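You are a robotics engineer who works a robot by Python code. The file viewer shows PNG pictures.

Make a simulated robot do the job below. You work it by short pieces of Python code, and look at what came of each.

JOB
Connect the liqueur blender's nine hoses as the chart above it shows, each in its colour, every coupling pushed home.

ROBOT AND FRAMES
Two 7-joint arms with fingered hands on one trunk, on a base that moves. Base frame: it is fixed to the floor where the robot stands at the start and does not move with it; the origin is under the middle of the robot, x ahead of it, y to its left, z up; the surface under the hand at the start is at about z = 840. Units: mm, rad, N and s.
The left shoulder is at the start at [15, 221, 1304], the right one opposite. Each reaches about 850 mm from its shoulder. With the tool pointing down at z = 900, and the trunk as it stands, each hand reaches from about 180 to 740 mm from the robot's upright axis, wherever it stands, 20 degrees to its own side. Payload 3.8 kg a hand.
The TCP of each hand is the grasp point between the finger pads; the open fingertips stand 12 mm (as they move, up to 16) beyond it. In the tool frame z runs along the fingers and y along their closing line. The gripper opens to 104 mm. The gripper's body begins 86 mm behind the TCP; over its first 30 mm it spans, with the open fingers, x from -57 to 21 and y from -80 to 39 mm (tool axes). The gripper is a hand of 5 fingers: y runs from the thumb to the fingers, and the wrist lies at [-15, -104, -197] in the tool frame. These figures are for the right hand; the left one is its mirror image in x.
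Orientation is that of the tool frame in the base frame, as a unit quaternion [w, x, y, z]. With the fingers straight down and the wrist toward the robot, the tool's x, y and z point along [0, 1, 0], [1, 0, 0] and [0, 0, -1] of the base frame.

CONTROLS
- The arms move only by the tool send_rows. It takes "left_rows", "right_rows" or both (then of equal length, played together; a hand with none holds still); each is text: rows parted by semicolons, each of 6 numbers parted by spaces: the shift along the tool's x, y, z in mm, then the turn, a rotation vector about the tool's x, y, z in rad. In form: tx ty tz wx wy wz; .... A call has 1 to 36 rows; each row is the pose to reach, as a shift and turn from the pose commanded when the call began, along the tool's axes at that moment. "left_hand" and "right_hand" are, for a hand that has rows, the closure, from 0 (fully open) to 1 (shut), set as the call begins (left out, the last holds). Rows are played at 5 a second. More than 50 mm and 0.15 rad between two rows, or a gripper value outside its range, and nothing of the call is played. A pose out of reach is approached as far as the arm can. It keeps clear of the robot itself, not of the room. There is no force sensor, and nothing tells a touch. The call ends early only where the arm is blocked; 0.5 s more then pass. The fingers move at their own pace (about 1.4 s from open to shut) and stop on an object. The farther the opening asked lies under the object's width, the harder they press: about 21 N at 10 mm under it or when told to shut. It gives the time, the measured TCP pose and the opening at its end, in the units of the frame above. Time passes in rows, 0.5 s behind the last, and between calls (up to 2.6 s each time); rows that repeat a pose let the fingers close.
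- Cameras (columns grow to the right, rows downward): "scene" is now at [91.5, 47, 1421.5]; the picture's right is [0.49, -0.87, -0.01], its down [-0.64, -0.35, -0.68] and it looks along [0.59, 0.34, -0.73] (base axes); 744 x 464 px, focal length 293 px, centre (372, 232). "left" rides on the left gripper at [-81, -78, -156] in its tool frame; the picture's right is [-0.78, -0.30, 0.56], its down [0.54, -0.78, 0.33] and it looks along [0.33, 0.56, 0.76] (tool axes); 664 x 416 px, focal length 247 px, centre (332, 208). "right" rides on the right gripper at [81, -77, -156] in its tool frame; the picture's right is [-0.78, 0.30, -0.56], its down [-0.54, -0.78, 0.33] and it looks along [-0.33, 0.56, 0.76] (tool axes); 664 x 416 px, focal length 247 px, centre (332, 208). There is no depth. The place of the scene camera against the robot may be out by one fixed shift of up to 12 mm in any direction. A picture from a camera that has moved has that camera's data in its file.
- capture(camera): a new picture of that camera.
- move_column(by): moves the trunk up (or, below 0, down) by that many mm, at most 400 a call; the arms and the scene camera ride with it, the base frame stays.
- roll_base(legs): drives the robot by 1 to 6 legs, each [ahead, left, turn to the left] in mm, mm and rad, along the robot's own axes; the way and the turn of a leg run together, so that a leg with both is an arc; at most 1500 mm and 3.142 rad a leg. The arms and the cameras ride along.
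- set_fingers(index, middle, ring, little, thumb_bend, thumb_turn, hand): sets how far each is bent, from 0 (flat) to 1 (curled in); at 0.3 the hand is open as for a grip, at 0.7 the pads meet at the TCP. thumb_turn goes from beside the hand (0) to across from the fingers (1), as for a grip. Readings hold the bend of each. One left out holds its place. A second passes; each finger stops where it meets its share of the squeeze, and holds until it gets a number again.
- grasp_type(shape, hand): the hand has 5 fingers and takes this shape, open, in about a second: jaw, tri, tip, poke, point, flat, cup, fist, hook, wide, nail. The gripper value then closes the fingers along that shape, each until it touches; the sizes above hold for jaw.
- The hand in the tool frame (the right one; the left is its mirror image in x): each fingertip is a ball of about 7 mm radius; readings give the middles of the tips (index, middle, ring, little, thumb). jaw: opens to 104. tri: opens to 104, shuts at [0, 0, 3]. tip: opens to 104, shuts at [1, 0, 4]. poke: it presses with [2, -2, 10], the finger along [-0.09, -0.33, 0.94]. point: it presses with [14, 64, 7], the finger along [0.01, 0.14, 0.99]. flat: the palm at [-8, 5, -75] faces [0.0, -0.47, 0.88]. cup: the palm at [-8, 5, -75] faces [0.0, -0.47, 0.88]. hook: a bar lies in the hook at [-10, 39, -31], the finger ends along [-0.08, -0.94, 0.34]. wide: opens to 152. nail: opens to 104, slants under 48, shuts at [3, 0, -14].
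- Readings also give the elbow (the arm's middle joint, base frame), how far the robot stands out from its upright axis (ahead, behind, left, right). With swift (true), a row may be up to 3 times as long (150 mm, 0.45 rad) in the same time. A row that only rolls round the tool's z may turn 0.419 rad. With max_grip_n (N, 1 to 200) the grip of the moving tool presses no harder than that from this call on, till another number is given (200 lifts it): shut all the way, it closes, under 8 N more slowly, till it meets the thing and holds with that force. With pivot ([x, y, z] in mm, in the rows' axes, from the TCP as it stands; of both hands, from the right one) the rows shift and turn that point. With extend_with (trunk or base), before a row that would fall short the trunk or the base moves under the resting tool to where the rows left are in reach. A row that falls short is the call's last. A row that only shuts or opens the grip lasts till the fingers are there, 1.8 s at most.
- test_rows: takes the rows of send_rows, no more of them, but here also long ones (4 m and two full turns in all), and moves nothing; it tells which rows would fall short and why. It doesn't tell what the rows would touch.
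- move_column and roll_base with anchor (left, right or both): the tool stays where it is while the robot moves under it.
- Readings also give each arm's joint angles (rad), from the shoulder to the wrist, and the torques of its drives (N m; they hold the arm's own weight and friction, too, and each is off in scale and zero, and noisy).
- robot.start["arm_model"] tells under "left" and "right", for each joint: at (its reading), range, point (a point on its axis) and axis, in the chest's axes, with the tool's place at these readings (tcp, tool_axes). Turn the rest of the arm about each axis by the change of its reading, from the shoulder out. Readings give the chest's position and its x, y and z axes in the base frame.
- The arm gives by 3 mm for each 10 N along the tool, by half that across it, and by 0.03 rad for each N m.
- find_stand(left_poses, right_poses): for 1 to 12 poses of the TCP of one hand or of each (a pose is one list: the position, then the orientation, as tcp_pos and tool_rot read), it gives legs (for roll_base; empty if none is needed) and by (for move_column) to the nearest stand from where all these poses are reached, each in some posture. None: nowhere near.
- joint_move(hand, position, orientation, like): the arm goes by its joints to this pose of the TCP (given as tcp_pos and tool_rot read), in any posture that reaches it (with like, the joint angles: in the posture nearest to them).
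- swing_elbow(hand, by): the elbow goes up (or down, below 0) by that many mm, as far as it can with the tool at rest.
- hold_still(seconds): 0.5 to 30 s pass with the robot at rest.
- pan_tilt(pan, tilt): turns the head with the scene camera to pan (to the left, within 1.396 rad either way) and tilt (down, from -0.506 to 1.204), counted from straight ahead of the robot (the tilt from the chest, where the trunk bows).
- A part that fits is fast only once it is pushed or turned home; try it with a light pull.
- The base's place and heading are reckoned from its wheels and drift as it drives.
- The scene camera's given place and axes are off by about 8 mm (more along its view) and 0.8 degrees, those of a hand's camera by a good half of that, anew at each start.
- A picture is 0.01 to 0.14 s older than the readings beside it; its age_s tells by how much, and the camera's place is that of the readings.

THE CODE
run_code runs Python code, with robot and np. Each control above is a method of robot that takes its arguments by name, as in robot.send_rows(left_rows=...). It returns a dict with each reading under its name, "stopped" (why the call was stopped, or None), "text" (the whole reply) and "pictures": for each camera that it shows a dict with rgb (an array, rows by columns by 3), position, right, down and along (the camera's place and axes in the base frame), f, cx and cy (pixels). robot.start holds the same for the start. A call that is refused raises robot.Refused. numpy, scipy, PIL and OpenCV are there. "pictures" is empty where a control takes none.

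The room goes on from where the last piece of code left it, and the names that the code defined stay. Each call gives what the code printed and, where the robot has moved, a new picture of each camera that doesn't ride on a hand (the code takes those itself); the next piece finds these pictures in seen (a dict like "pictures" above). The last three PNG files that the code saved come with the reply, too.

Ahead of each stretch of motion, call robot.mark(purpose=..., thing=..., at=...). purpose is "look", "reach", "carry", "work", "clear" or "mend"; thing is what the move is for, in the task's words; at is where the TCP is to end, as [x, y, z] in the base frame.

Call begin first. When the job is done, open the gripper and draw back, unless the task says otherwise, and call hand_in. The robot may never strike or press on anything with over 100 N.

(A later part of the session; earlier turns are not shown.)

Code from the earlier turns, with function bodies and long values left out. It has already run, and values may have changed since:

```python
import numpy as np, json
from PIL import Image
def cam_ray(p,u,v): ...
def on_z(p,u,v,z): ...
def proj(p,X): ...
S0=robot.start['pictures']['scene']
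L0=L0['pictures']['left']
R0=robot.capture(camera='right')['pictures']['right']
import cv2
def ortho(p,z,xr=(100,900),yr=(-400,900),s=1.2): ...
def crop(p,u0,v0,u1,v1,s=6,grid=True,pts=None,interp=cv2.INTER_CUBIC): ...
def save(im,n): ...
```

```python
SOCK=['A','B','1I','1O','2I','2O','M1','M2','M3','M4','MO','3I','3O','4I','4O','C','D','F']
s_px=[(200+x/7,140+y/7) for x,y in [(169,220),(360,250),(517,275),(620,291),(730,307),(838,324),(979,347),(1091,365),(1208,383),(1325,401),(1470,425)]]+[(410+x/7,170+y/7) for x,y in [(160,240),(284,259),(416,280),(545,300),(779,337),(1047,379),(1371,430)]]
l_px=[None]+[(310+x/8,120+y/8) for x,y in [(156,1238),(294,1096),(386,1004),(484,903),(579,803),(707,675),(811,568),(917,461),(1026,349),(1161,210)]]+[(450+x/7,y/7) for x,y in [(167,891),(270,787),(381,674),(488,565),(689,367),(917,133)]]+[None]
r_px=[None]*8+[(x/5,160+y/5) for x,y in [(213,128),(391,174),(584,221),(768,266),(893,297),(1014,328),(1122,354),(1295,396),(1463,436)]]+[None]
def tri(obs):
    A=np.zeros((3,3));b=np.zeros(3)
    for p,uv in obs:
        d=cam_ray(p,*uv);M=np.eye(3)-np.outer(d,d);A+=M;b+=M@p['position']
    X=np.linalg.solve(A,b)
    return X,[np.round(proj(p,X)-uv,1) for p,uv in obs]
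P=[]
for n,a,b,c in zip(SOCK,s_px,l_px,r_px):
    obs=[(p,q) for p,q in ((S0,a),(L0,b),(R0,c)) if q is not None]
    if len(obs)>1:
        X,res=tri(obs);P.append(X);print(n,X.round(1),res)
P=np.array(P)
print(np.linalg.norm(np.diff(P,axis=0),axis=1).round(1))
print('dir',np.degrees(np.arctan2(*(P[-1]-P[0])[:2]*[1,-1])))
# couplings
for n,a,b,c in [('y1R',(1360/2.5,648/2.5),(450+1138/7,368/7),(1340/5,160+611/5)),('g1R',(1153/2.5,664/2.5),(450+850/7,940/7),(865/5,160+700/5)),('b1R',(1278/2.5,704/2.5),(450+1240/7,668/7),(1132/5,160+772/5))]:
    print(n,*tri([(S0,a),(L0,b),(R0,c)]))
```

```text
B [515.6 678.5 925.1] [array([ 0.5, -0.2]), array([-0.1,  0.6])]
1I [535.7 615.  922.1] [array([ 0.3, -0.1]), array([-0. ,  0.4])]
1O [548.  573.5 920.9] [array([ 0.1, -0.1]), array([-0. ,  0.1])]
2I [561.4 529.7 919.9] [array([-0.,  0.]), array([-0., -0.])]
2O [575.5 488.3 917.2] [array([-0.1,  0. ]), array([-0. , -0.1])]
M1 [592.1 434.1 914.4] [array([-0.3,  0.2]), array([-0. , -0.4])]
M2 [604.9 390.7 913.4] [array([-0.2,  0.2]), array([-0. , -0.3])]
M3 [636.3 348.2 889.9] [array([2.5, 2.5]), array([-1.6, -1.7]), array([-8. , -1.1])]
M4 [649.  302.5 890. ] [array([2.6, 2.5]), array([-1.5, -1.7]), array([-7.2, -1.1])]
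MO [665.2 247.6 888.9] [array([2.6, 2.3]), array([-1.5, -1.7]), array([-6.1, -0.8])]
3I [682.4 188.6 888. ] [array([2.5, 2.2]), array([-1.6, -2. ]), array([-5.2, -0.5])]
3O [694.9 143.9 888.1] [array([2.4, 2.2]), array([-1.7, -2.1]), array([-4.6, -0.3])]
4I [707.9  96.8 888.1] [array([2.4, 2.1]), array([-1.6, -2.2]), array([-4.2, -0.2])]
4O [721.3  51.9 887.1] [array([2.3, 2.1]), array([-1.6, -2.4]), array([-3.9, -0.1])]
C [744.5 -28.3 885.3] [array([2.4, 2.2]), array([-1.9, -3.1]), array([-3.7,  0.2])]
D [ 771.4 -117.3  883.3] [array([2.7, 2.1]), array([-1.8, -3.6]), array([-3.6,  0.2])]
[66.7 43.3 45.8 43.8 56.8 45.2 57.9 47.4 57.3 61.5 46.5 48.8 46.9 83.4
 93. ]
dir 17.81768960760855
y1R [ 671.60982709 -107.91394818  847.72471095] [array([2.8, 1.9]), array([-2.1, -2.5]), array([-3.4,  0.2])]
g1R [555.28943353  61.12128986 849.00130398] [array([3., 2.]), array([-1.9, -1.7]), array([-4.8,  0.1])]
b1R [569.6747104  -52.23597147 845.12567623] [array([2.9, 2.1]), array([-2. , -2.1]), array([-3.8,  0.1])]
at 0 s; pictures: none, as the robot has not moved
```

```python
from scipy.spatial.transform import Rotation as Rot
from scipy.optimize import least_squares
from scipy import ndimage as ndi
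def camR(p):
    M=np.stack([p['right'],p['down'],p['along']],1); U,_,Vt=np.linalg.svd(M); return U@Vt
def corr(p,c):
    # c: shift (camera axes, mm) and turn (camera axes, rad)
    M=camR(p); q=dict(p); q['position']=np.array(p['position'])+M@c[:3]
    M2=M@Rot.from_rotvec(c[3:6]).as_matrix(); q['right'],q['down'],q['along']=M2[:,0],M2[:,1],M2[:,2]
    return q
# coupling body centres by colour blobs
def blob(p,uv,r=12):
    u,v=uv; im=p['rgb'].astype(float)
    u0,v0=int(max(0,u-r)),int(max(0,v-r)); sub=im[v0:int(v+r+1),u0:int(u+r+1)]
    s=4; sub=cv2.resize(sub,None,fx=s,fy=s,interpolation=cv2.INTER_CUBIC)
    c=im[int(v),int(u)]
    n=lambda a:a/(np.linalg.norm(a,axis=-1,keepdims=True)+1e-6)
    bg=np.median(sub.reshape(-1,3),0)
    m=np.linalg.norm(n(sub)-n(c),axis=-1)<0.5*np.linalg.norm(n(bg)-n(c))
    m=ndi.binary_opening(m,cv2.getStructuringElement(cv2.MORPH_ELLIPSE,(19,19)))
    lab,k=ndi.label(m); l=lab[int((v-v0)*s),int((u-u0)*s)]
    if l==0: return np.array(uv)
    y,x=np.nonzero(lab==l); return np.array([u0+(x.mean()+.5)/s,v0+(y.mean()+.5)/s])
cS={'g1L':(627,486),'y1L':(733,563),'b1L':(637,581),'y2L':(666,616),'r1L':(620,640),'wL':(599,672),'g2L':(661,709),'b2L':(550,732),'g1R':(1153,664),'y1R':(1360,648),'b1R':(1278,704),'y2R':(1346,751),'r1R':(1313,782),'wR':(1323,831),'g2R':(1437,915),'b2R':(1326,939),'r2R':(1211,953)}
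cL={'g1L':(689,571),'y1L':(823,534),'b1L':(800,609),'y2L':(853,609),'r1L':(856,653),'wL':(886,686),'g2L':(958,660),'b2L':(934,755),'g1R':(1142,269),'y1R':(1225,105),'b1R':(1254,191)}
cR={'g1R':(346,600),'y1R':(536,565),'b1R':(452,629),'y2R':(490,668),'r1R':(454,705),'wR':(446,752),'g2R':(507,803)}
cS={k:blob(S0,np.array(v)/2.5) for k,v in cS.items()};cL={k:blob(L0,np.array(v)/2) for k,v in cL.items()};cR={k:blob(R0,np.array(v)/2) for k,v in cR.items()}
CN=list(cS)
obs=[]
for i,(a,b,c) in enumerate(zip(s_px,l_px,r_px)):
    for j,q in enumerate((a,b,c)):
        if q is not None: obs.append((j,i,np.array(q),0.25))
for i,k in enumerate(CN):
    for j,d in enumerate((cS,cL,cR)):
        if k in d: obs.append((j,18+i,d[k],0.4))
def T2B(th): return np.array([[np.cos(th),-np.sin(th),0],[np.sin(th),np.cos(th),0],[0,0,1]])
def unpack(x):
    cs=x[:18].reshape(3,6); th,up,zs,zc=x[18:22]; vs=x[22:40]; cc=x[40:].reshape(-1,2)
    X=np.concatenate([np.stack([np.full(18,up),vs,np.full(18,zs)],1),np.c_[cc,np.full(len(cc),zc)]])
    return cs,th,X
def res(x):
    cs,th,X=unpack(x); XB=X@T2B(th).T
    ps=[corr(p,c) for p,c in zip((S0,L0,R0),cs)]
    r=[(proj(ps[j],XB[i])-q)/s for j,i,q,s in obs]
    sig=np.array([[5,5,8,.008,.008,.008],[3,3,4,.005,.005,.005],[3,3,4,.005,.005,.005]])
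    return np.concatenate(r+[(cs/sig).ravel(),[(x[21]-849)/5]])
th=0.27
x0=np.r_[np.zeros(18),th,714,888,849,[(on_z(S0,*q,888)@T2B(th))[1] for q in s_px],np.ravel([(on_z(S0,*cS[k],849)@T2B(th))[:2] for k in CN])]
sol=least_squares(res,x0,loss='soft_l1',x_scale='jac')
cs,th,X=unpack(sol.x);np.set_printoptions(suppress=True,linewidth=160)
print(cs.round(4),np.degrees(th),np.sqrt(np.mean(sol.fun**2)))
for n,x in zip(SOCK+CN,X): print(n,x.round(1))
print(np.diff(X[:18,1]).round(1))
cov=np.linalg.inv(sol.jac.T@sol.jac);print(np.sqrt(np.diag(cov))[:22].round(4))
```

```text
[[ 5.0138 13.5105  5.7053  0.0019  0.0063 -0.0064]
 [-0.5264 -0.6569 -3.5211  0.0023  0.0004 -0.0013]
 [-1.7537 -1.2712 -0.6742 -0.0118 -0.0082  0.0011]] 15.595207535331246 0.7741169770165545
A [703.8 621.2 885.1]
B [703.8 530.6 885.1]
1I [703.8 458.2 885.1]
1O [703.8 411.8 885.1]
2I [703.8 363.  885.1]
2O [703.8 316.1 885.1]
M1 [703.8 256.3 885.1]
M2 [703.8 208.9 885.1]
M3 [703.8 161.8 885.1]
M4 [703.8 114.1 885.1]
MO [703.8  56.7 885.1]
3I [703.8  -4.7 885.1]
3O [703.8 -51.1 885.1]
4I [703.8 -99.9 885.1]
4O [ 703.8 -146.4  885.1]
C [ 703.8 -228.9  885.1]
D [ 703.8 -319.1  885.1]
F [ 703.8 -424.1  885.1]
g1L [664.8 523.8 849.5]
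y1L [573.9 346.9 849.5]
b1L [526.7 432.1 849.5]
y2L [489.  381.1 849.5]
r1L [453.7 412.2 849.5]
wL [413.8 409.  849.5]
g2L [390.9 334.7 849.5]
b2L [346.1 416.5 849.5]
g1R [544.6 -92.7 849.5]
y1R [ 611.2 -285.4  849.5]
b1R [ 526.6 -204.5  849.5]
y2R [ 489.2 -256.1  849.5]
r1R [ 451.8 -225.8  849.5]
wR [ 410.4 -228.   849.5]
g2R [ 363.  -303.1  849.5]
b2R [ 325.9 -221.2  849.5]
r2R [ 297.6 -141.1  849.5]
[ -90.5  -72.4  -46.4  -48.7  -46.9  -59.8  -47.4  -47.1  -47.7  -57.4  -61.4  -46.4  -48.8  -46.5  -82.5  -90.3 -105. ]
[3.4762 4.0968 4.0625 0.0041 0.0039 0.0032 2.6636 2.763  3.5336 0.0039 0.0038 0.0037 3.3012 2.8976 3.0492 0.0067 0.0064 0.0034 0.0044 4.6955 4.526  4.656 ]
at 0 s; pictures: none, as the robot has not moved
```

```python
TH=th; CS=cs.copy(); XT0=X.copy()
S0c,L0c,R0c=[corr(p,c) for p,c in zip((S0,L0,R0),cs)]
RT=T2B(TH)
def planeview(p,o,ex,ey,xr,yr,s,step=50):
    xs=np.arange(xr[0],xr[1],np.sign(xr[1]-xr[0])/s); ys=np.arange(yr[0],yr[1],np.sign(yr[1]-yr[0])/s)
    Xg,Yg=np.meshgrid(xs,ys)
    Pn=np.array(o)+Xg[...,None]*np.array(ex)+Yg[...,None]*np.array(ey)
    uv=proj(p,Pn).astype(np.float32)
    im=cv2.remap(p['rgb'],uv[...,0]-0.5,uv[...,1]-0.5,cv2.INTER_CUBIC).copy()
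    for x in range(int(np.ceil(min(xr)/step))*step,int(max(xr)),step):
        c=int(abs(x-xr[0])*s); cv2.line(im,(c,0),(c,10),(255,255,255),1); cv2.putText(im,str(x),(c-14,22),0,0.4,(255,255,255),1)
    for y in range(int(np.ceil(min(yr)/step))*step,int(max(yr)),step):
        r=int(abs(y-yr[0])*s); cv2.line(im,(0,r),(10,r),(255,255,255),1); cv2.putText(im,str(y),(12,r+4),0,0.4,(255,255,255),1)
    return im
save(planeview(S0c,RT@[703.8,0,0],RT[:,1],[0,0,1],(720,-520),(1200,820),1.4),'a.png')
save(planeview(S0c,[0,0,840],RT[:,1],RT[:,0],(760,-560),(760,180),1.3),'b.png')
for n,q,z in [('leg L foot',(612/2.5,998/2.5),0),('bar L',(590/2.5,940/2.5),0),('edge1',(440/2.5,815/2.5),840),('edge2',(1640/2.5,1120/2.5),840)]:
    print(n,(on_z(S0c,*q,z)@RT).round())
for z in (200,300,400,500): print('estop',z,on_z(L0c,642,360,z).round(),on_z(L0c,587,372,z).round(),on_z(L0c,625,330,z).round())
for n,a,c in [('chart BR',(1311/2.5,311/2.5),(556/2,312/2))]:
    print(n,tri([(S0c,a),(R0c,c)])[0]@RT)
```

```text
leg L foot [286. 622.   0.]
bar L [361. 710.   0.]
edge1 [260. 466. 840.]
edge2 [ 264. -403.  840.]
estop 200 [ 65. 121. 200.] [ 73. 268. 200.] [146. 100. 200.]
estop 300 [ 82. 140. 300.] [ 90. 275. 300.] [157. 120. 300.]
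estop 400 [100. 159. 400.] [107. 282. 400.] [168. 141. 400.]
estop 500 [118. 177. 500.] [124. 290. 500.] [180. 161. 500.]
chart BR [ 827.41269867 -182.22664688 1069.78293982]
at 0 s; pictures: a.png, b.png
```

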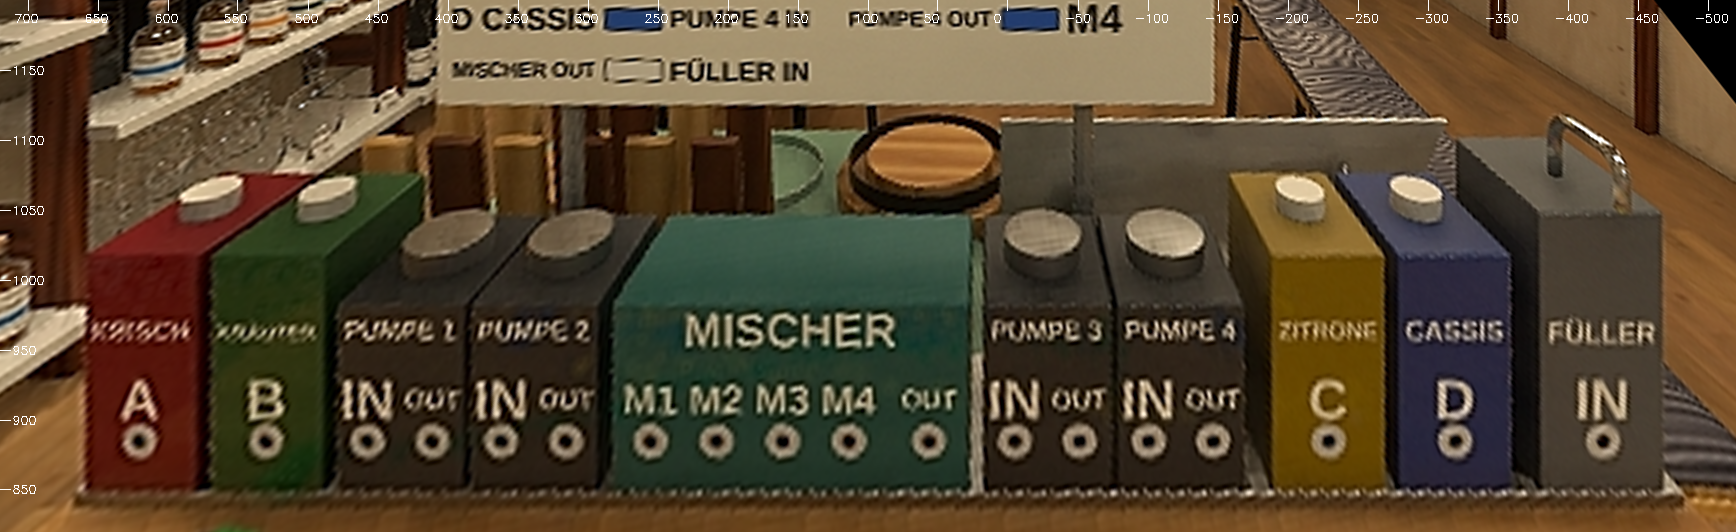

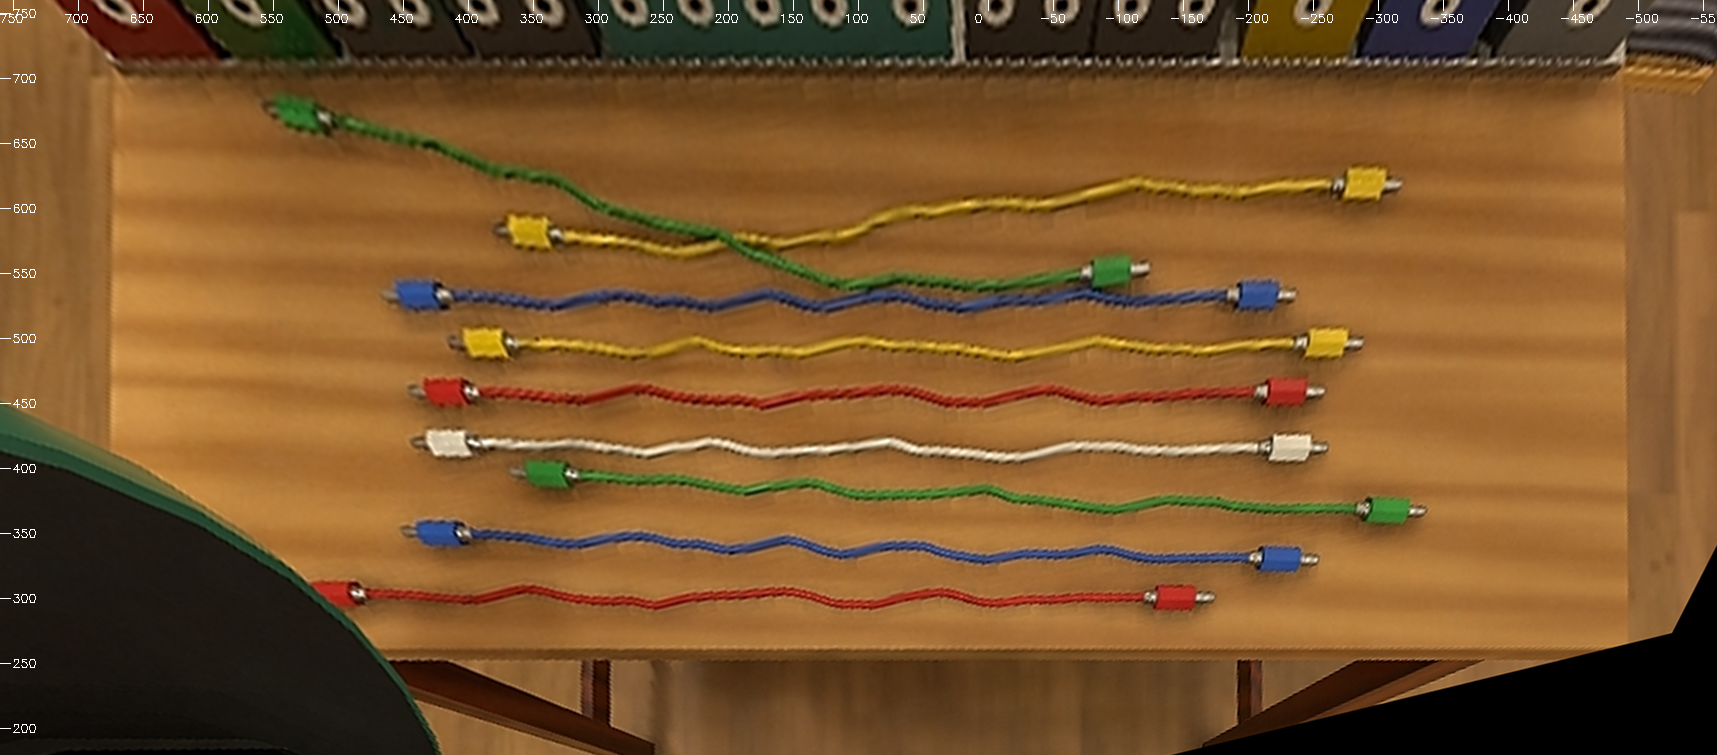

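```python
AM=robot.start['arm_model']
def rotm(a,t):
    K=np.array([[0,-a[2],a[1]],[a[2],0,-a[0]],[-a[1],a[0],0]]);return np.eye(3)+np.sin(t)*K+(1-np.cos(t))*K@K
def orth(M):
    U,_,Vt=np.linalg.svd(M);return U@Vt
ARM={}
for h in ('left','right'):
    m=AM[h]; ax=np.array(m['axis']);ax/=np.linalg.norm(ax,axis=1,keepdims=True)
    ARM[h]=dict(q0=np.array(m['at']),rng=np.array(m['range']),pt=np.array(m['point']),ax=ax,tcp=np.array(m['tcp']),R=orth(np.array(m['tool_axes']).T))
def fk(h,q):
    m=ARM[h];R=np.eye(3);t=np.zeros(3);pts=[];axs=[]
    for i in range(7):
        pts.append(R@m['pt'][i]+t);axs.append(R@m['ax'][i])
        Ri=rotm(m['ax'][i],q[i]-m['q0'][i]);t=t+R@(m['pt'][i]-Ri@m['pt'][i]);R=R@Ri
    return R@m['tcp']+t,R@m['R'],np.array(pts),np.array(axs)
def ik(h,p,Rd,q,it=60,mar=0.05):
    m=ARM[h];q=np.array(q,float);lo=m['rng'][:,0]+mar;hi=m['rng'][:,1]-mar
    for k in range(it):
        P,R,pts,axs=fk(h,q);e=np.r_[(p-P)/300,Rot.from_matrix(Rd@R.T).as_rotvec()]
        if np.linalg.norm(e)<1e-3: return q,True
        J=np.r_[np.cross(axs,P-pts).T/300,axs.T];w=np.ones(7)
        for _ in range(3):
            Jw=J*w;dq=w*(Jw.T@np.linalg.solve(Jw@Jw.T+1e-3*np.eye(6),e))
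            bad=((q<=lo)&(dq<0))|((q>=hi)&(dq>0))
            if not bad.any():break
            w[bad]=0
        n=np.abs(dq).max()
        if n>0.4:dq*=0.4/n
        q=np.clip(q+dq,lo,hi)
    return q,False
def q2R(q): return Rot.from_quat([q[1],q[2],q[3],q[0]]).as_matrix()
def R2q(R):
    x=Rot.from_matrix(R).as_quat();return [float(x[3]),float(x[0]),float(x[1]),float(x[2])]
def toolR(h,yaw,a):
    # pin heading yaw (about z), hand leaning back by a; index finger leads
    Pd=np.array([np.cos(yaw),np.sin(yaw),0]);up=np.array([0,0,1.])
    z=np.sin(a)*Pd-np.cos(a)*up; x=np.cos(a)*Pd+np.sin(a)*up
    if h=='left':x=-x
    return np.stack([x,np.cross(z,x),z],1)
st=robot.start
CA=np.array(st['chest axes']).T;CP=np.array(st['chest position'])
for h in ARM:
    P,R,pts,axs=fk(h,st[h+'_joint angles']);print(h,CA@P+CP,st[h+'_tcp_pos'],(CA@pts[3]+CP),(R.T@(pts[5]-P)).round(),(R.T@axs[6]).round(2))
    print(np.linalg.norm(np.diff(pts,axis=0),axis=1))
print(max(np.linalg.norm(fk('left',np.r_[0,0,0,e,0,0,0])[2][5]-fk('left',np.zeros(7))[2][1]) for e in np.linspace(0.035,1,30)))
print(fk('left',np.zeros(7))[2].round(),fk('left',np.zeros(7))[3].round(2),fk('left',np.zeros(7))[1].round(2))
```

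```text
left [ 367.36677238  444.56356291 1317.95747093] [367.0, 443.6, 1317.7] [  32.9112144   513.67625844 1285.78133956] [  15. -104. -197.] [-0.  -0.6 -0.8]
[ 69.          87.67901687 206.52089483 109.05645327 223.00818371  54.99181757]
right [ 596.64436039  -11.63709779 1329.7149815 ] [596.8, -11.0, 1329.0] [ 293.37155806 -253.23171716 1395.10697369] [ -15. -104. -197.] [0.  0.6 0.8]
[ 69.1         87.57282684 206.55568257 108.9705006  223.05456731  54.9919085 ]
622.8457551440371
[[  40.  152.    0.]
 [  40.  221.    0.]
 [  40.  221.  -87.]
 [  69.  221. -292.]
 [  40.  221. -397.]
 [  40.  221. -620.]
 [  40.  221. -675.]] [[ 0. -1. -0.]
 [ 1. -0.  0.]
 [-0. -0.  1.]
 [ 0. -1. -0.]
 [-0. -0.  1.]
 [-0. -1. -0.]
 [-0. -0.  1.]] [[-0.   0.8 -0.6]
 [ 1.   0.   0. ]
 [ 0.  -0.6 -0.8]]
at 0 s; pictures: none, as the robot has not moved
```

```python
print(fk('right',np.zeros(7))[3].round(2),fk('right',np.zeros(7))[1].round(2))
_P0,_R0,_pts0,_=fk('left',np.zeros(7)); SH=_pts0[1].copy(); E0=_pts0[3]-SH; W0=_pts0[5]-_pts0[3]; E0[1]=0;W0[1]=0
WT=_R0.T@(_pts0[5]-_P0); RNG=ARM['left']['rng']; MIR=np.diag([1,-1,1.]); MX=np.diag([-1,1,1.])
_e=np.linspace(0.2,2.6,400); _d=np.array([np.linalg.norm(E0+rotm([0,-1,0],e)@W0) for e in _e])
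def wrap(a): return (a+np.pi)%(2*np.pi)-np.pi
def ik_sw(h,p,R,phi,br):
    # p,R in chest axes. phi: 0 elbow down, pi/2 elbow outward, pi elbow up
    if h=='right': p=MIR@p;R=MIR@R@MX
    w=p+R@WT-SH;d=np.linalg.norm(w)
    if d>_d[0] or d<_d[-1]: return None
    q4=np.interp(-d,-_d,_e);w0=E0+rotm([0,-1,0],q4)@W0
    a0=w0/d;b0=E0-a0*(E0@a0);b0/=np.linalg.norm(b0)
    a=w/d;dn=np.array([0,0,-1.]);dn=dn-a*(dn@a);dn/=np.linalg.norm(dn);ou=np.cross(a,dn)
    b=np.cos(phi)*dn+np.sin(phi)*ou
    Rs=np.stack([a,b,np.cross(a,b)],1)@np.stack([a0,b0,np.cross(a0,b0)],1).T
    e=Rot.from_matrix(Rs).as_euler('YXZ');cands=[np.array([-e[0],e[1],e[2]]),wrap(np.array([-e[0]+np.pi,np.pi-e[1],e[2]+np.pi]))]
    q123=max(cands,key=lambda c:np.minimum(c-RNG[:3,0],RNG[:3,1]-c).min())
    Rw=(Rs@rotm([0,-1,0],q4)).T@R@_R0.T
    e=Rot.from_matrix(Rw).as_euler('ZYZ');qw=np.array([e[0],-e[1],e[2]])
    if br>0: qw=wrap(np.array([qw[0]+np.pi,-qw[1],qw[2]+np.pi]))
    q=np.r_[q123,q4,qw];el=SH+Rs@E0
    if h=='right': el=MIR@el
    return q,el,np.minimum(q-RNG[:,0],RNG[:,1]-q).min(),d
def chestT(u0,v0,dz): return np.array([u0-22,v0,1305+dz]),CA
def show(h,pt,yaw,a,stand):
    c,A=chestT(*stand);p=A.T@(np.array(pt,float)-c);R=A.T@toolR(h,yaw,a)
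    for phi in (20,50,80,110,140):
        r=ik_sw(h,p,R,np.radians(phi),-1)
        if r is None: print('  far');return
        r2=ik_sw(h,p,R,np.radians(phi),1)
        print('  ',phi,r[0].round(2),'alt',r2[0][4:].round(2),'el',(A@r[1]+c).round(),round(r[2],2),round(r2[2],2),round(r[3]))
a=np.radians(33);stand=(60,110,-80)
for n,pt,yaw in [('r2L',(300,495,850),90),('r1L',(454,412,850),90),('b1L',(527,432,850),90),('A',(688,621,885),0),('2I',(688,363,885),0),('M3',(688,162,885),0),('g1R',(545,-93,850),-90),('drag',(400,50,850),-110),('r1R',(452,-226,850),-90)]:
    print(n);show('left',pt,np.radians(yaw),a,stand)
```

```text
[[ 0. -1. -0.]
 [-1.  0. -0.]
 [ 0.  0. -1.]
 [-0. -1. -0.]
 [ 0.  0. -1.]
 [-0. -1.  0.]
 [ 0. -0. -1.]] [[ 0.   0.8 -0.6]
 [ 1.  -0.  -0. ]
 [-0.  -0.6 -0.8]]
r2L
   20 [-0.06  0.3  -0.04  1.96 -0.33 -2.53  3.09] alt [ 2.81  2.53 -0.05] el [ 84. 415. 943.] -0.53 -0.53 395
   50 [ 0.04  0.74 -0.35  1.96  0.57 -2.48 -2.5 ] alt [-2.57  2.48  0.65] el [ 109.  521. 1003.] -0.47 -0.47 395
   80 [ 0.51  1.11 -1.    1.96  1.15 -2.17 -2.13] alt [-1.99  2.17  1.01] el [ 164.  581. 1097.] -0.16 -0.16 395
   110 [ 1.55  1.09 -2.2   1.96  1.52 -1.77 -2.02] alt [-1.62  1.77  1.12] el [ 233.  579. 1200.] 0.24 0.24 395
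   140 [-1.16  2.42  0.33  1.96  1.85 -1.36 -2.07] alt [-1.29  1.36  1.07] el [ 298.  516. 1285.] -0.01 -0.01 395
r1L
   20 [ 0.52  0.18 -0.34  1.31 -0.11 -2.49 -2.9 ] alt [3.03 2.49 0.24] el [240. 374. 984.] -0.48 -0.48 529
   50 [ 0.71  0.46 -0.81  1.31  0.67 -2.4  -2.45] alt [-2.47  2.4   0.69] el [ 266.  442. 1028.] -0.4 -0.4 529
   80 [ 1.05  0.61 -1.4   1.31  1.25 -2.16 -2.23] alt [-1.89  2.16  0.91] el [ 300.  475. 1098.] -0.15 -0.15 529
   110 [ 1.45  0.57 -2.03  1.31  1.7  -1.86 -2.2 ] alt [-1.44  1.86  0.95] el [ 334.  465. 1175.] 0.15 0.15 529
   140 [ 1.73  0.34 -2.55  1.31  2.11 -1.58 -2.3 ] alt [-1.03  1.58  0.85] el [ 359.  414. 1239.] 0.01 0.01 529
b1L
   20 [ 0.82  0.11 -0.34  0.79 -0.13 -2.28 -2.95] alt [3.01 2.28 0.19] el [ 307.  354. 1042.] -0.27 -0.27 595
   50 [ 0.94  0.29 -0.85  0.79  0.51 -2.24 -2.71] alt [-2.63  2.24  0.43] el [ 318.  393. 1068.] -0.23 -0.23 595
   80 [ 1.14  0.38 -1.4   0.79  1.09 -2.1  -2.55] alt [-2.05  2.1   0.59] el [ 334.  413. 1108.] -0.1 -0.1 595
   110 [ 1.37  0.36 -1.96  0.79  1.6  -1.92 -2.5 ] alt [-1.54  1.92  0.64] el [ 352.  408. 1152.] 0.09 0.09 595
   140 [ 1.55  0.23 -2.49  0.79  2.08 -1.74 -2.56] alt [-1.07  1.74  0.59] el [ 365.  380. 1188.] 0.08 0.08 595
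A
   20 [ 0.59  0.41  0.01  1.14 -0.26 -1.14  1.67] alt [ 2.88  1.14 -1.47] el [ 247.  448. 1015.] 0.81 -0.02 555
   50 [ 0.67  0.7  -0.46  1.14  0.08 -1.16  1.96] alt [-3.07  1.16 -1.18] el [ 239.  508. 1055.] 0.84 -0.2 555
   80 [ 0.97  0.91 -1.12  1.14  0.41 -1.1   2.24] alt [-2.73  1.1  -0.9 ] el [ 249.  544. 1118.] 0.76 0.13 555
   110 [ 1.45  0.92 -1.94  1.14  0.73 -0.96  2.5 ] alt [-2.41  0.96 -0.64] el [ 273.  546. 1186.] 0.5 0.45 555
   140 [ 1.78  0.73 -2.62  1.14  1.04 -0.75  2.72] alt [-2.11  0.75 -0.42] el [ 307.  514. 1243.] -0.05 -0.05 555
2I
   20 [ 0.59  0.14 -0.4   1.31 -0.46 -1.52  2.04] alt [ 2.68  1.52 -1.1 ] el [258. 361. 995.] 0.48 0.18 528
   50 [ 0.8   0.41 -0.86  1.31 -0.04 -1.6   2.33] alt [ 3.11  1.6  -0.81] el [ 285.  428. 1041.] 0.41 -0.24 528
   80 [ 1.14  0.55 -1.42  1.31  0.4  -1.54  2.62] alt [-2.75  1.54 -0.52] el [ 317.  460. 1113.] 0.38 0.12 528
   110 [ 1.52  0.5  -2.02  1.31  0.8  -1.38  2.87] alt [-2.34  1.38 -0.27] el [ 345.  448. 1193.] 0.13 0.52 528
   140 [ 1.8   0.28 -2.53  1.31  1.18 -1.12  3.05] alt [-1.97  1.12 -0.1 ] el [ 362.  396. 1259.] -0.04 0.03 528
M3
   20 [ 0.84 -0.23 -0.65  0.84 -0.52 -1.62  2.36] alt [ 2.63  1.62 -0.79] el [ 298.  246. 1050.] 0.17 0.17 590
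   50 [ 1.01 -0.09 -1.1   0.84 -0.02 -1.67  2.55] alt [ 3.13  1.67 -0.59] el [ 327.  279. 1078.] 0.31 -0.26 590
   80 [ 1.23 -0.03 -1.56  0.84  0.48 -1.63  2.75] alt [-2.66  1.63 -0.4 ] el [ 350.  291. 1122.] 0.26 0.2 590
   110 [ 1.45 -0.08 -2.02  0.84  0.97 -1.49  2.9 ] alt [-2.17  1.49 -0.25] el [ 362.  280. 1171.] 0.11 0.32 590
   140 [ 1.62 -0.22 -2.47  0.84  1.44 -1.31  2.97] alt [-1.7   1.31 -0.17] el [ 359.  248. 1211.] 0.03 0.1 590
g1R
   20 [ 0.5  -0.11 -0.88  1.35  0.06 -0.94  1.16] alt [-3.08  0.94 -1.99] el [229. 278. 979.] 0.3 -0.22 521
   50 [ 0.81  0.06 -1.27  1.35  0.25 -0.89  1.54] alt [-2.89  0.89 -1.6 ] el [ 292.  320. 1024.] 0.46 -0.03 521
   80 [ 1.15  0.09 -1.69  1.35  0.41 -0.79  1.93] alt [-2.73  0.79 -1.21] el [ 342.  328. 1096.] 0.49 0.13 521
   110 [ 1.47 -0.02 -2.1   1.35  0.52 -0.65  2.35] alt [-2.62  0.65 -0.79] el [ 366.  300. 1176.] 0.38 0.24 521
   140 [ 1.74 -0.24 -2.46  1.35  0.52 -0.49  2.85] alt [-2.62  0.49 -0.29] el [ 357.  242. 1242.] 0.1 0.1 521
drag
   20 [ 0.02  0.34 -0.64  2.07  0.48 -1.04  0.57] alt [-2.66  1.04 -2.57] el [101. 412. 943.] 0.44 0.2 367
   50 [ 0.42  0.66 -1.07  2.07  0.5  -0.83  1.04] alt [-2.64  0.83 -2.1 ] el [ 187.  489. 1002.] 0.44 0.22 367
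   80 [ 1.03  0.75 -1.7   2.07  0.38 -0.64  1.61] alt [-2.76  0.64 -1.53] el [ 274.  508. 1097.] 0.44 0.1 367
   110 [ 1.57  0.55 -2.27  2.07  0.05 -0.55  2.37] alt [-3.09  0.55 -0.78] el [ 338.  465. 1201.] 0.3 -0.23 367
   140 [ 1.89  0.19 -2.62  2.07 -0.31 -0.61 -3.13] alt [2.83 0.61 0.01] el [ 362.  371. 1287.] -0.13 -0.05 367
r1R
   20 [ 0.52 -0.39 -1.14  1.12 -0.19 -0.97  1.51] alt [ 2.95  0.97 -1.63] el [ 215.  195. 1003.] 0.01 -0.09 558
   50 [ 0.82 -0.31 -1.47  1.12  0.09 -0.99  1.82] alt [-3.05  0.99 -1.32] el [ 273.  213. 1040.] 0.09 -0.19 558
   80 [ 1.13 -0.33 -1.81  1.12  0.37 -0.93  2.13] alt [-2.77  0.93 -1.01] el [ 313.  208. 1099.] 0.07 0.07 558
   110 [ 1.42 -0.45 -2.14  1.12  0.63 -0.8   2.43] alt [-2.51  0.8  -0.71] el [ 324.  182. 1165.] -0.05 -0.05 558
   140 [ 1.67 -0.64 -2.44  1.12  0.86 -0.62  2.73] alt [-2.28  0.62 -0.41] el [ 302.  141. 1220.] -0.24 -0.24 558
at 0 s; pictures: none, as the robot has not moved
```

```python
ST=dict(robot.start)
def pose(h,s=None):
    s=s or ST
    return np.array(s[h+'_tcp_pos'],float),q2R(s[h+'_tool_rot'])
def rows_txt(h,poses,base=None):
    p0,R0_=base if base is not None else pose(h)
    out=[];prev=np.zeros(3)
    for p,R in poses:
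        t=R0_.T@(np.asarray(p)-p0);w=Rot.from_matrix(R0_.T@R).as_rotvec()
        out.append(' '.join('%.2f'%x for x in t)+' '+' '.join('%.4f'%x for x in w))
    return '; '.join(out)
Rdown=toolR('right',np.pi/2,0)
import time
for x in (260,220,180,140,100):
    t0=time.time()
    r=robot.test_rows(right_rows=rows_txt('right',[([450,-150,1000],Rdown),([400,-60,840],Rdown),([x,-60,840],Rdown)]))
    print(x,r['text'],round(time.time()-t0,1))
print(r.keys())
```

```text
260 every row is in reach
right fingertips at the last pose, as now bent (base frame): [[317.0, -54.0, 838.0], [318.0, -71.0, 837.0], [318.0, -88.0, 841.0], [316.0, -103.0, 860.0], [200.0, -60.0, 839.0]] 0.2
220 every row is in reach
right fingertips at the last pose, as now bent (base frame): [[277.0, -54.0, 838.0], [278.0, -71.0, 837.0], [278.0, -88.0, 841.0], [276.0, -103.0, 860.0], [160.0, -60.0, 839.0]] 0.2
180 every row is in reach
right fingertips at the last pose, as now bent (base frame): [[237.0, -54.0, 838.0], [238.0, -71.0, 837.0], [238.0, -88.0, 841.0], [236.0, -103.0, 860.0], [120.0, -60.0, 839.0]] 0.2
140 right hand would fall short: row 3 (row 3: the arm would meet the robot's body; short by 39.0 mm and 0.0 rad; no clear posture reaches the last pose from here; it does with the base 0.0 mm ahead and 100.0 to the left; with extend_with the robot looks for a place from which the rows are in reach)
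right fingertips at the last pose, as now bent (base frame): [[197.0, -54.0, 838.0], [198.0, -71.0, 837.0], [198.0, -88.0, 841.0], [196.0, -103.0, 860.0], [80.0, -60.0, 839.0]] 0.8
100 right hand would fall short: row 3 (row 3: the arm would meet the robot's body; short by 78.0 mm and 0.0 rad; no clear posture reaches the last pose from here; it does with the base -100.0 mm ahead and 0.0 to the left; with extend_with the robot looks for a place from which the rows are in reach)
right fingertips at the last pose, as now bent (base frame): [[157.0, -54.0, 838.0], [158.0, -71.0, 837.0], [158.0, -88.0, 841.0], [156.0, -103.0, 860.0], [40.0, -60.0, 839.0]] 1.0
dict_keys(['stopped', 'text', 'right hand would fall short', 'right fingertips at the last pose, as now bent (base frame)', 'pictures'])
at 0 s; pictures: scene
```

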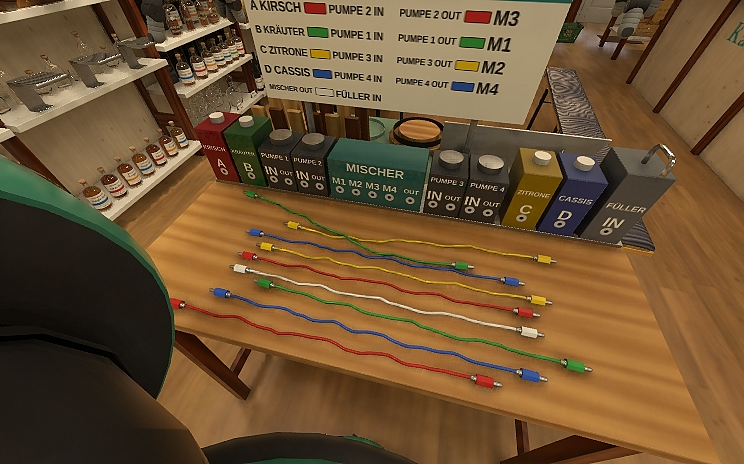

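```python
import re
Rb=toolR('right',-np.pi/2,0)@Rot.from_rotvec([-0.0,0,0]).as_matrix()
def Rtoward(t): # fingers lean toward the body by t
    return Rot.from_rotvec([0,t,0]).as_matrix()@Rdown
for z in (900,840,780,700,620):
  for y in (-20,):
    R=Rtoward(0.9)
    r=robot.test_rows(right_rows=rows_txt('right',[([450,-150,1000],Rdown),([250,y,z+60],R),([150,y,z],R),([-30,y,z],R)]))
    print(z,y,r['text'][:200].replace('\n',' '),r['right fingertips at the last pose, as now bent (base frame)'][4])
```

```text
900 -20 right hand would fall short: row 4 (row 4: the arm would meet the robot's body; short by 113.0 mm and 0.0 rad; no clear posture reaches the last pose from here; it does with the base -141.0 mm ahead a [-69.0, -20.0, 946.0]
840 -20 right hand would fall short: row 4 (row 4: the arm would meet the robot's body; short by 163.0 mm and 0.0 rad; no clear posture reaches the last pose from here; it does with the base 0.0 mm ahead and  [-69.0, -20.0, 886.0]
780 -20 right hand would fall short: row 3, 4 (row 3: the arm would meet the robot's body; short by 9.0 mm and 0.0 rad; no clear posture reaches the last pose from here; it does with the base 0.0 mm ahead and [-69.0, -20.0, 826.0]
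700 -20 right hand would fall short: row 3, 4 (row 3: the arm would meet the robot's body; short by 64.0 mm and 0.0 rad; no clear posture reaches the last pose from here; it does with the base 0.0 mm ahead an [-69.0, -20.0, 746.0]
620 -20 right hand would fall short: row 3, 4 (row 3: the arm would meet the robot's body; short by 65.0 mm and 0.0 rad; no clear posture reaches the last pose from here; it does with the base 0.0 mm ahead an [-69.0, -20.0, 666.0]
at 0 s; pictures: scene
```

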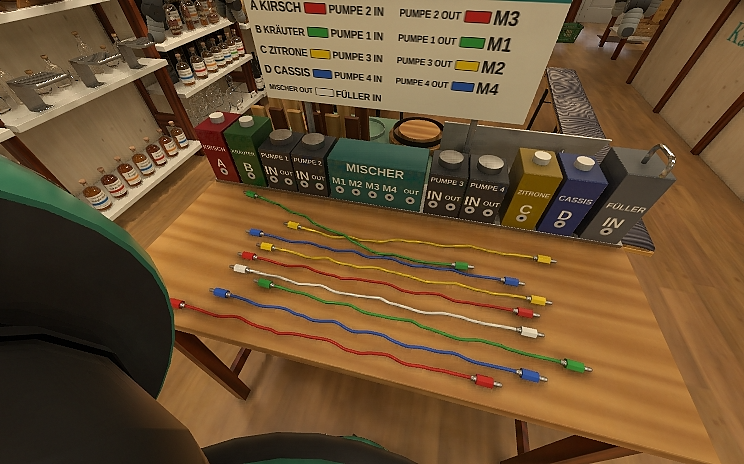

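```python
XT={n:x.copy() for n,x in zip(SOCK+CN,XT0)};XT['r2L']=np.array([300,495,849.5])
def rel(pt,stand,mirror=False):
    p=np.array(pt,float)-np.array([stand[0],stand[1],stand[2]])
    if mirror:p[1]*=-1
    return p
def tseq(h,seq,stand,a=np.radians(32),mirror=False):
    # seq: (point,yaw deg); mirror: test a left-hand plan on the right arm
    arm='right' if mirror else h
    ps=[]
    for pt,yaw in seq:
        ps.append((rel(pt,stand,mirror),toolR(arm,np.radians(-yaw if mirror else yaw),a)))
    r=robot.test_rows(**{arm+'_rows':rows_txt(arm,ps)})
    return r['text'].split('\n')[0][:170]
up=np.array([0,0,100.])
def op(h,c,yaw,s,stand,mirror=False):
    S=XT[s]-[16,0,0];sg=1 if h=='right' else -1
    mid=np.array([stand[0]+480,stand[1]-sg*200,1050])
    return tseq(h,[(mid,sg*45),(mid,0),(XT[c]+up,yaw),(XT[c],yaw),(XT[c]+up,yaw),(S-[70,0,-40],0),(S,0)],stand,mirror=mirror)
for stand in [(80,250,-120),(80,130,-50),(80,130,0)]:
    print(stand)
    for h,c,yaw,s in [('right','g1L',75,'M1'),('right','y1L',90,'3O'),('right','b1R',-90,'4O'),('right','b1L',90,'M4'),('right','y2R',-90,'C'),('right','wR',-90,'F'),('right','b2R',-90,'D'),('right','r2R',-90,'M3'),('right','r1L',90,'M3'),('right','wL',90,'MO'),('right','b2L',90,'D'),('left','g1R',-90,'1O')]:
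        print(' ',h,c,s,op(h,c,yaw,s,stand))
```

```text
(80, 250, -120)
  right g1L M1 right hand would fall short: row 4 (row 4: joint 2 at its end (1 is at the shoulder); short by 61.0 mm and 0.0 rad; another posture of the arm reaches the last pose; with
  right y1L 3O every row is in reach
  right b1R 4O every row is in reach
  right b1L M4 every row is in reach
  right y2R C every row is in reach
  right wR F every row is in reach
  right b2R D right hand would fall short: row 3, 5, 6 (row 3: joint 3, 6 at its end (1 is at the shoulder); short by 67.0 mm and 0.279 rad; another posture of the arm reaches the last
  right r2R M3 every row is in reach
  right r1L M3 every row is in reach
  right wL MO every row is in reach
  right b2L D right hand would fall short: row 6 (row 6: joint 4 at its end (1 is at the shoulder); short by 625.0 mm and 1.257 rad; another posture of the arm reaches the last pose; w
  left g1R 1O every row is in reach
(80, 130, -50)
  right g1L M1 right hand would fall short: row 3, 4, 5, 6, 7 (row 3: joint 2 at its end (1 is at the shoulder); short by 144.0 mm and 0.314 rad; no clear posture reaches the last pose 
  right y1L 3O every row is in reach
  right b1R 4O every row is in reach
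  right b1L M4 every row is in reach
  right y2R C every row is in reach
  right wR F every row is in reach
  right b2R D every row is in reach
  right r2R M3 right hand would fall short: row 7 (row 7: the arm would meet the robot's body; short by 12.0 mm and 0.0 rad; the last pose is in reach with the trunk moved by -150.0 mm;
  right r1L M3 right hand would fall short: row 7 (row 7: the arm would meet the robot's body; short by 13.0 mm and 0.0 rad; the last pose is in reach with the trunk moved by -150.0 mm;
  right wL MO every row is in reach
  right b2L D every row is in reach
  left g1R 1O every row is in reach
(80, 130, 0)
  right g1L M1 right hand would fall short: row 3, 4, 5, 6, 7 (row 3: joint 2 at its end (1 is at the shoulder); short by 160.0 mm and 0.349 rad; no clear posture reaches the last pose 
  right y1L 3O every row is in reach
  right b1R 4O every row is in reach
  right b1L M4 right hand would fall short: row 4 (row 4: the arm would meet the robot's body; short by 7.0 mm and 0.0 rad; another posture of the arm reaches the last pose; with extend
  right y2R C every row is in reach
  right wR F every row is in reach
  right b2R D every row is in reach
  right r2R M3 right hand would fall short: row 7 (row 7: the arm would meet the robot's body; short by 35.0 mm and 0.0 rad; the last pose is in reach with the trunk moved by -150.0 mm;
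  right r1L M3 right hand would fall short: row 7 (row 7: the arm would meet the robot's body; short by 37.0 mm and 0.0 rad; the last pose is in reach with the trunk moved by -150.0 mm;
  right wL MO every row is in reach
  right b2L D every row is in reach
  left g1R 1O every row is in reach
at 0 s; pictures: scene
```

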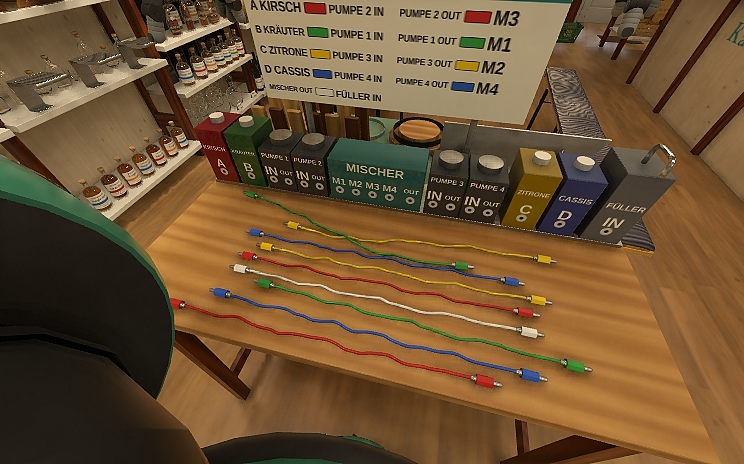

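```python
LOG=[]
def upd(r):
    for k,v in r.items():
        if k not in('text','pictures'): ST[k]=v
    if r.get('stopped'): print('STOPPED:',r['stopped'])
    return r
TO=np.zeros(3)   # origin of the table frame in the base frame
def toB(p): return T2B(TH)@np.asarray(p,float)+TO
def toT(p): return (np.asarray(p,float)-TO)@T2B(TH)
def leg_to(u,v,hd):
    x,y,h=ST['robot x, y, heading'];d=toB([u,v,0])[:2]-[x,y];t=wrap(TH+hd-h)
    d=T2B(h+t/2)[:2,:2].T@d
    if abs(t)>1e-6:d=d*(t/2)/np.sin(t/2)
    return [round(float(d[0]),1),round(float(d[1]),1),round(float(t),4)]
lg=leg_to(80,25,0);print(lg)
robot.mark(purpose='reach',thing='yellow hose coupling',at=[float(x) for x in toB(XT['y1R']).round()])
r=upd(robot.roll_base(legs=[lg]));print(r['text'])
```

```text
[78.0, 37.7, 0.2772]
clock: 2.0
left_tcp_pos: [302.5, 574.9, 1317.4]
left_tool_rot: [0.0, 0.604, 0.797, 0.0]
left_width: 103.7
left_shape: jaw
left_bend: [0.3, 0.3, 0.3, 0.3, 0.3, 0.97]
left_fingertips: [[-5.4, 57.5, 3.4], [10.5, 59.4, 4.4], [28.5, 59.9, -0.4], [43.1, 57.6, -18.9], [0.4, -59.0, 2.4]]
left_joint angles: [-0.096, 1.438, 0.88, 1.929, 1.52, -1.712, 0.257]
left_joint torques: [7.2, 11.13, 4.97, 1.0, -0.49, 0.7, -0.07]
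left_elbow: [-37.1, 551.0, 1285.9]
right_tcp_pos: [646.0, 197.9, 1330.1]
right_tool_rot: [0.0, 0.603, 0.798, -0.001]
right_width: 104.0
right_shape: jaw
right_bend: [0.3, 0.3, 0.3, 0.3, 0.3, 0.97]
right_fingertips: [[5.6, 58.1, 2.7], [-11.7, 59.2, 3.6], [-28.4, 58.9, -0.2], [-42.6, 56.7, -19.0], [0.3, -57.7, 1.8]]
right_joint angles: [1.88, 0.208, -1.318, 1.093, -1.958, 1.562, -2.299]
right_joint torques: [14.35, 0.52, 7.55, -0.08, -0.15, -0.48, -0.12]
right_elbow: [423.2, -118.3, 1392.8]
trunk travel left (down, up): [-375.0, 81.0]
robot x, y, heading: [67.3, 46.0, 0.274]
stands out: [672.0, 384.0, 575.0, 357.0]
chest position: [45.9, 41.3, 1303.9]
chest axes: [[0.9623, 0.2714, -0.0187], [-0.2714, 0.9625, -0.0002], [0.018, 0.0053, 0.9998]]
head pan, tilt: [0.511, 0.808]
at 2 s; pictures: scene
```

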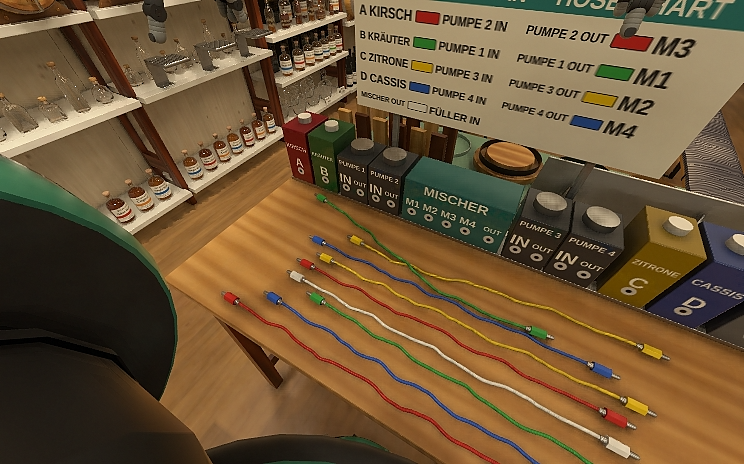

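```python
PICS=[dict(cam=c,p=p,stand=0,st=dict(robot.start)) for c,p in (('scene',S0),('left',L0),('right',R0))]
STAND=1
def cap(cam):
    p=robot.capture(camera=cam)['pictures'][cam]
    e=dict(cam=cam,p=p,stand=STAND,st=dict(ST));PICS.append(e);return e
for c in ('scene','left','right'): cap(c)
r=upd(robot.move_column(by=-100));print(r['text'])
robot.mark(purpose='look',thing='blender and hoses',at=[float(x) for x in ST['left_tcp_pos']])
r=upd(robot.pan_tilt(pan=0.08,tilt=0.88))
for c in ('scene','left','right'): cap(c)
print(ST['head pan, tilt'],{k:v for k,v in PICS[-3]['p'].items() if k!='rgb'})
save(crop(PICS[-2]['p'],0,0,664,416,2),'a.png');save(crop(PICS[-1]['p'],0,0,664,416,2),'b.png')
```

```text
clock: 3.7
left_tcp_pos: [302.7, 572.4, 1218.7]
left_tool_rot: [0.001, 0.604, 0.797, 0.001]
left_width: 103.7
left_shape: jaw
left_bend: [0.3, 0.3, 0.3, 0.3, 0.3, 0.97]
left_fingertips: [[-5.4, 57.5, 3.4], [10.5, 59.4, 4.4], [28.5, 59.9, -0.4], [43.1, 57.6, -18.9], [0.4, -59.0, 2.4]]
left_joint angles: [0.354, 1.306, 0.637, 1.97, 1.431, -1.888, 0.246]
left_joint torques: [6.74, 10.17, 4.23, 1.61, -0.58, 0.77, -0.16]
left_elbow: [3.7, 554.6, 1150.2]
right_tcp_pos: [645.3, 196.5, 1231.0]
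right_tool_rot: [0.0, 0.603, 0.798, 0.0]
right_width: 104.0
right_shape: jaw
right_bend: [0.3, 0.3, 0.3, 0.3, 0.3, 0.97]
right_fingertips: [[5.6, 58.1, 2.7], [-11.7, 59.2, 3.6], [-28.4, 58.9, -0.2], [-42.6, 56.7, -19.0], [0.3, -57.7, 1.8]]
right_joint angles: [2.021, 0.265, -1.417, 1.201, -1.854, 1.543, -2.224]
right_joint torques: [12.82, 0.83, 7.68, -0.77, -0.28, -0.44, -0.06]
right_elbow: [434.0, -127.9, 1309.1]
trunk travel left (down, up): [-275.0, 181.0]
robot x, y, heading: [67.1, 45.8, 0.274]
stands out: [671.0, 384.0, 573.0, 357.0]
chest position: [63.8, 44.9, 1205.0]
chest axes: [[0.959, 0.2703, -0.0856], [-0.2713, 0.9625, 0.0], [0.0824, 0.0233, 0.9963]]
head pan, tilt: [0.511, 0.808]
[0.082, 0.881] {'position': array([ 188.4,   87.8, 1306.1]), 'right': array([ 0.3484, -0.9373, -0.0069]), 'down': array([-0.773 , -0.2831, -0.5678]), 'along': array([ 0.5303,  0.2032, -0.8231]), 'f': 293.0, 'cx': 372.0, 'cy': 232.0, 'age_s': 0.048}
at 5 s; pictures: scene, a.png, b.png
```

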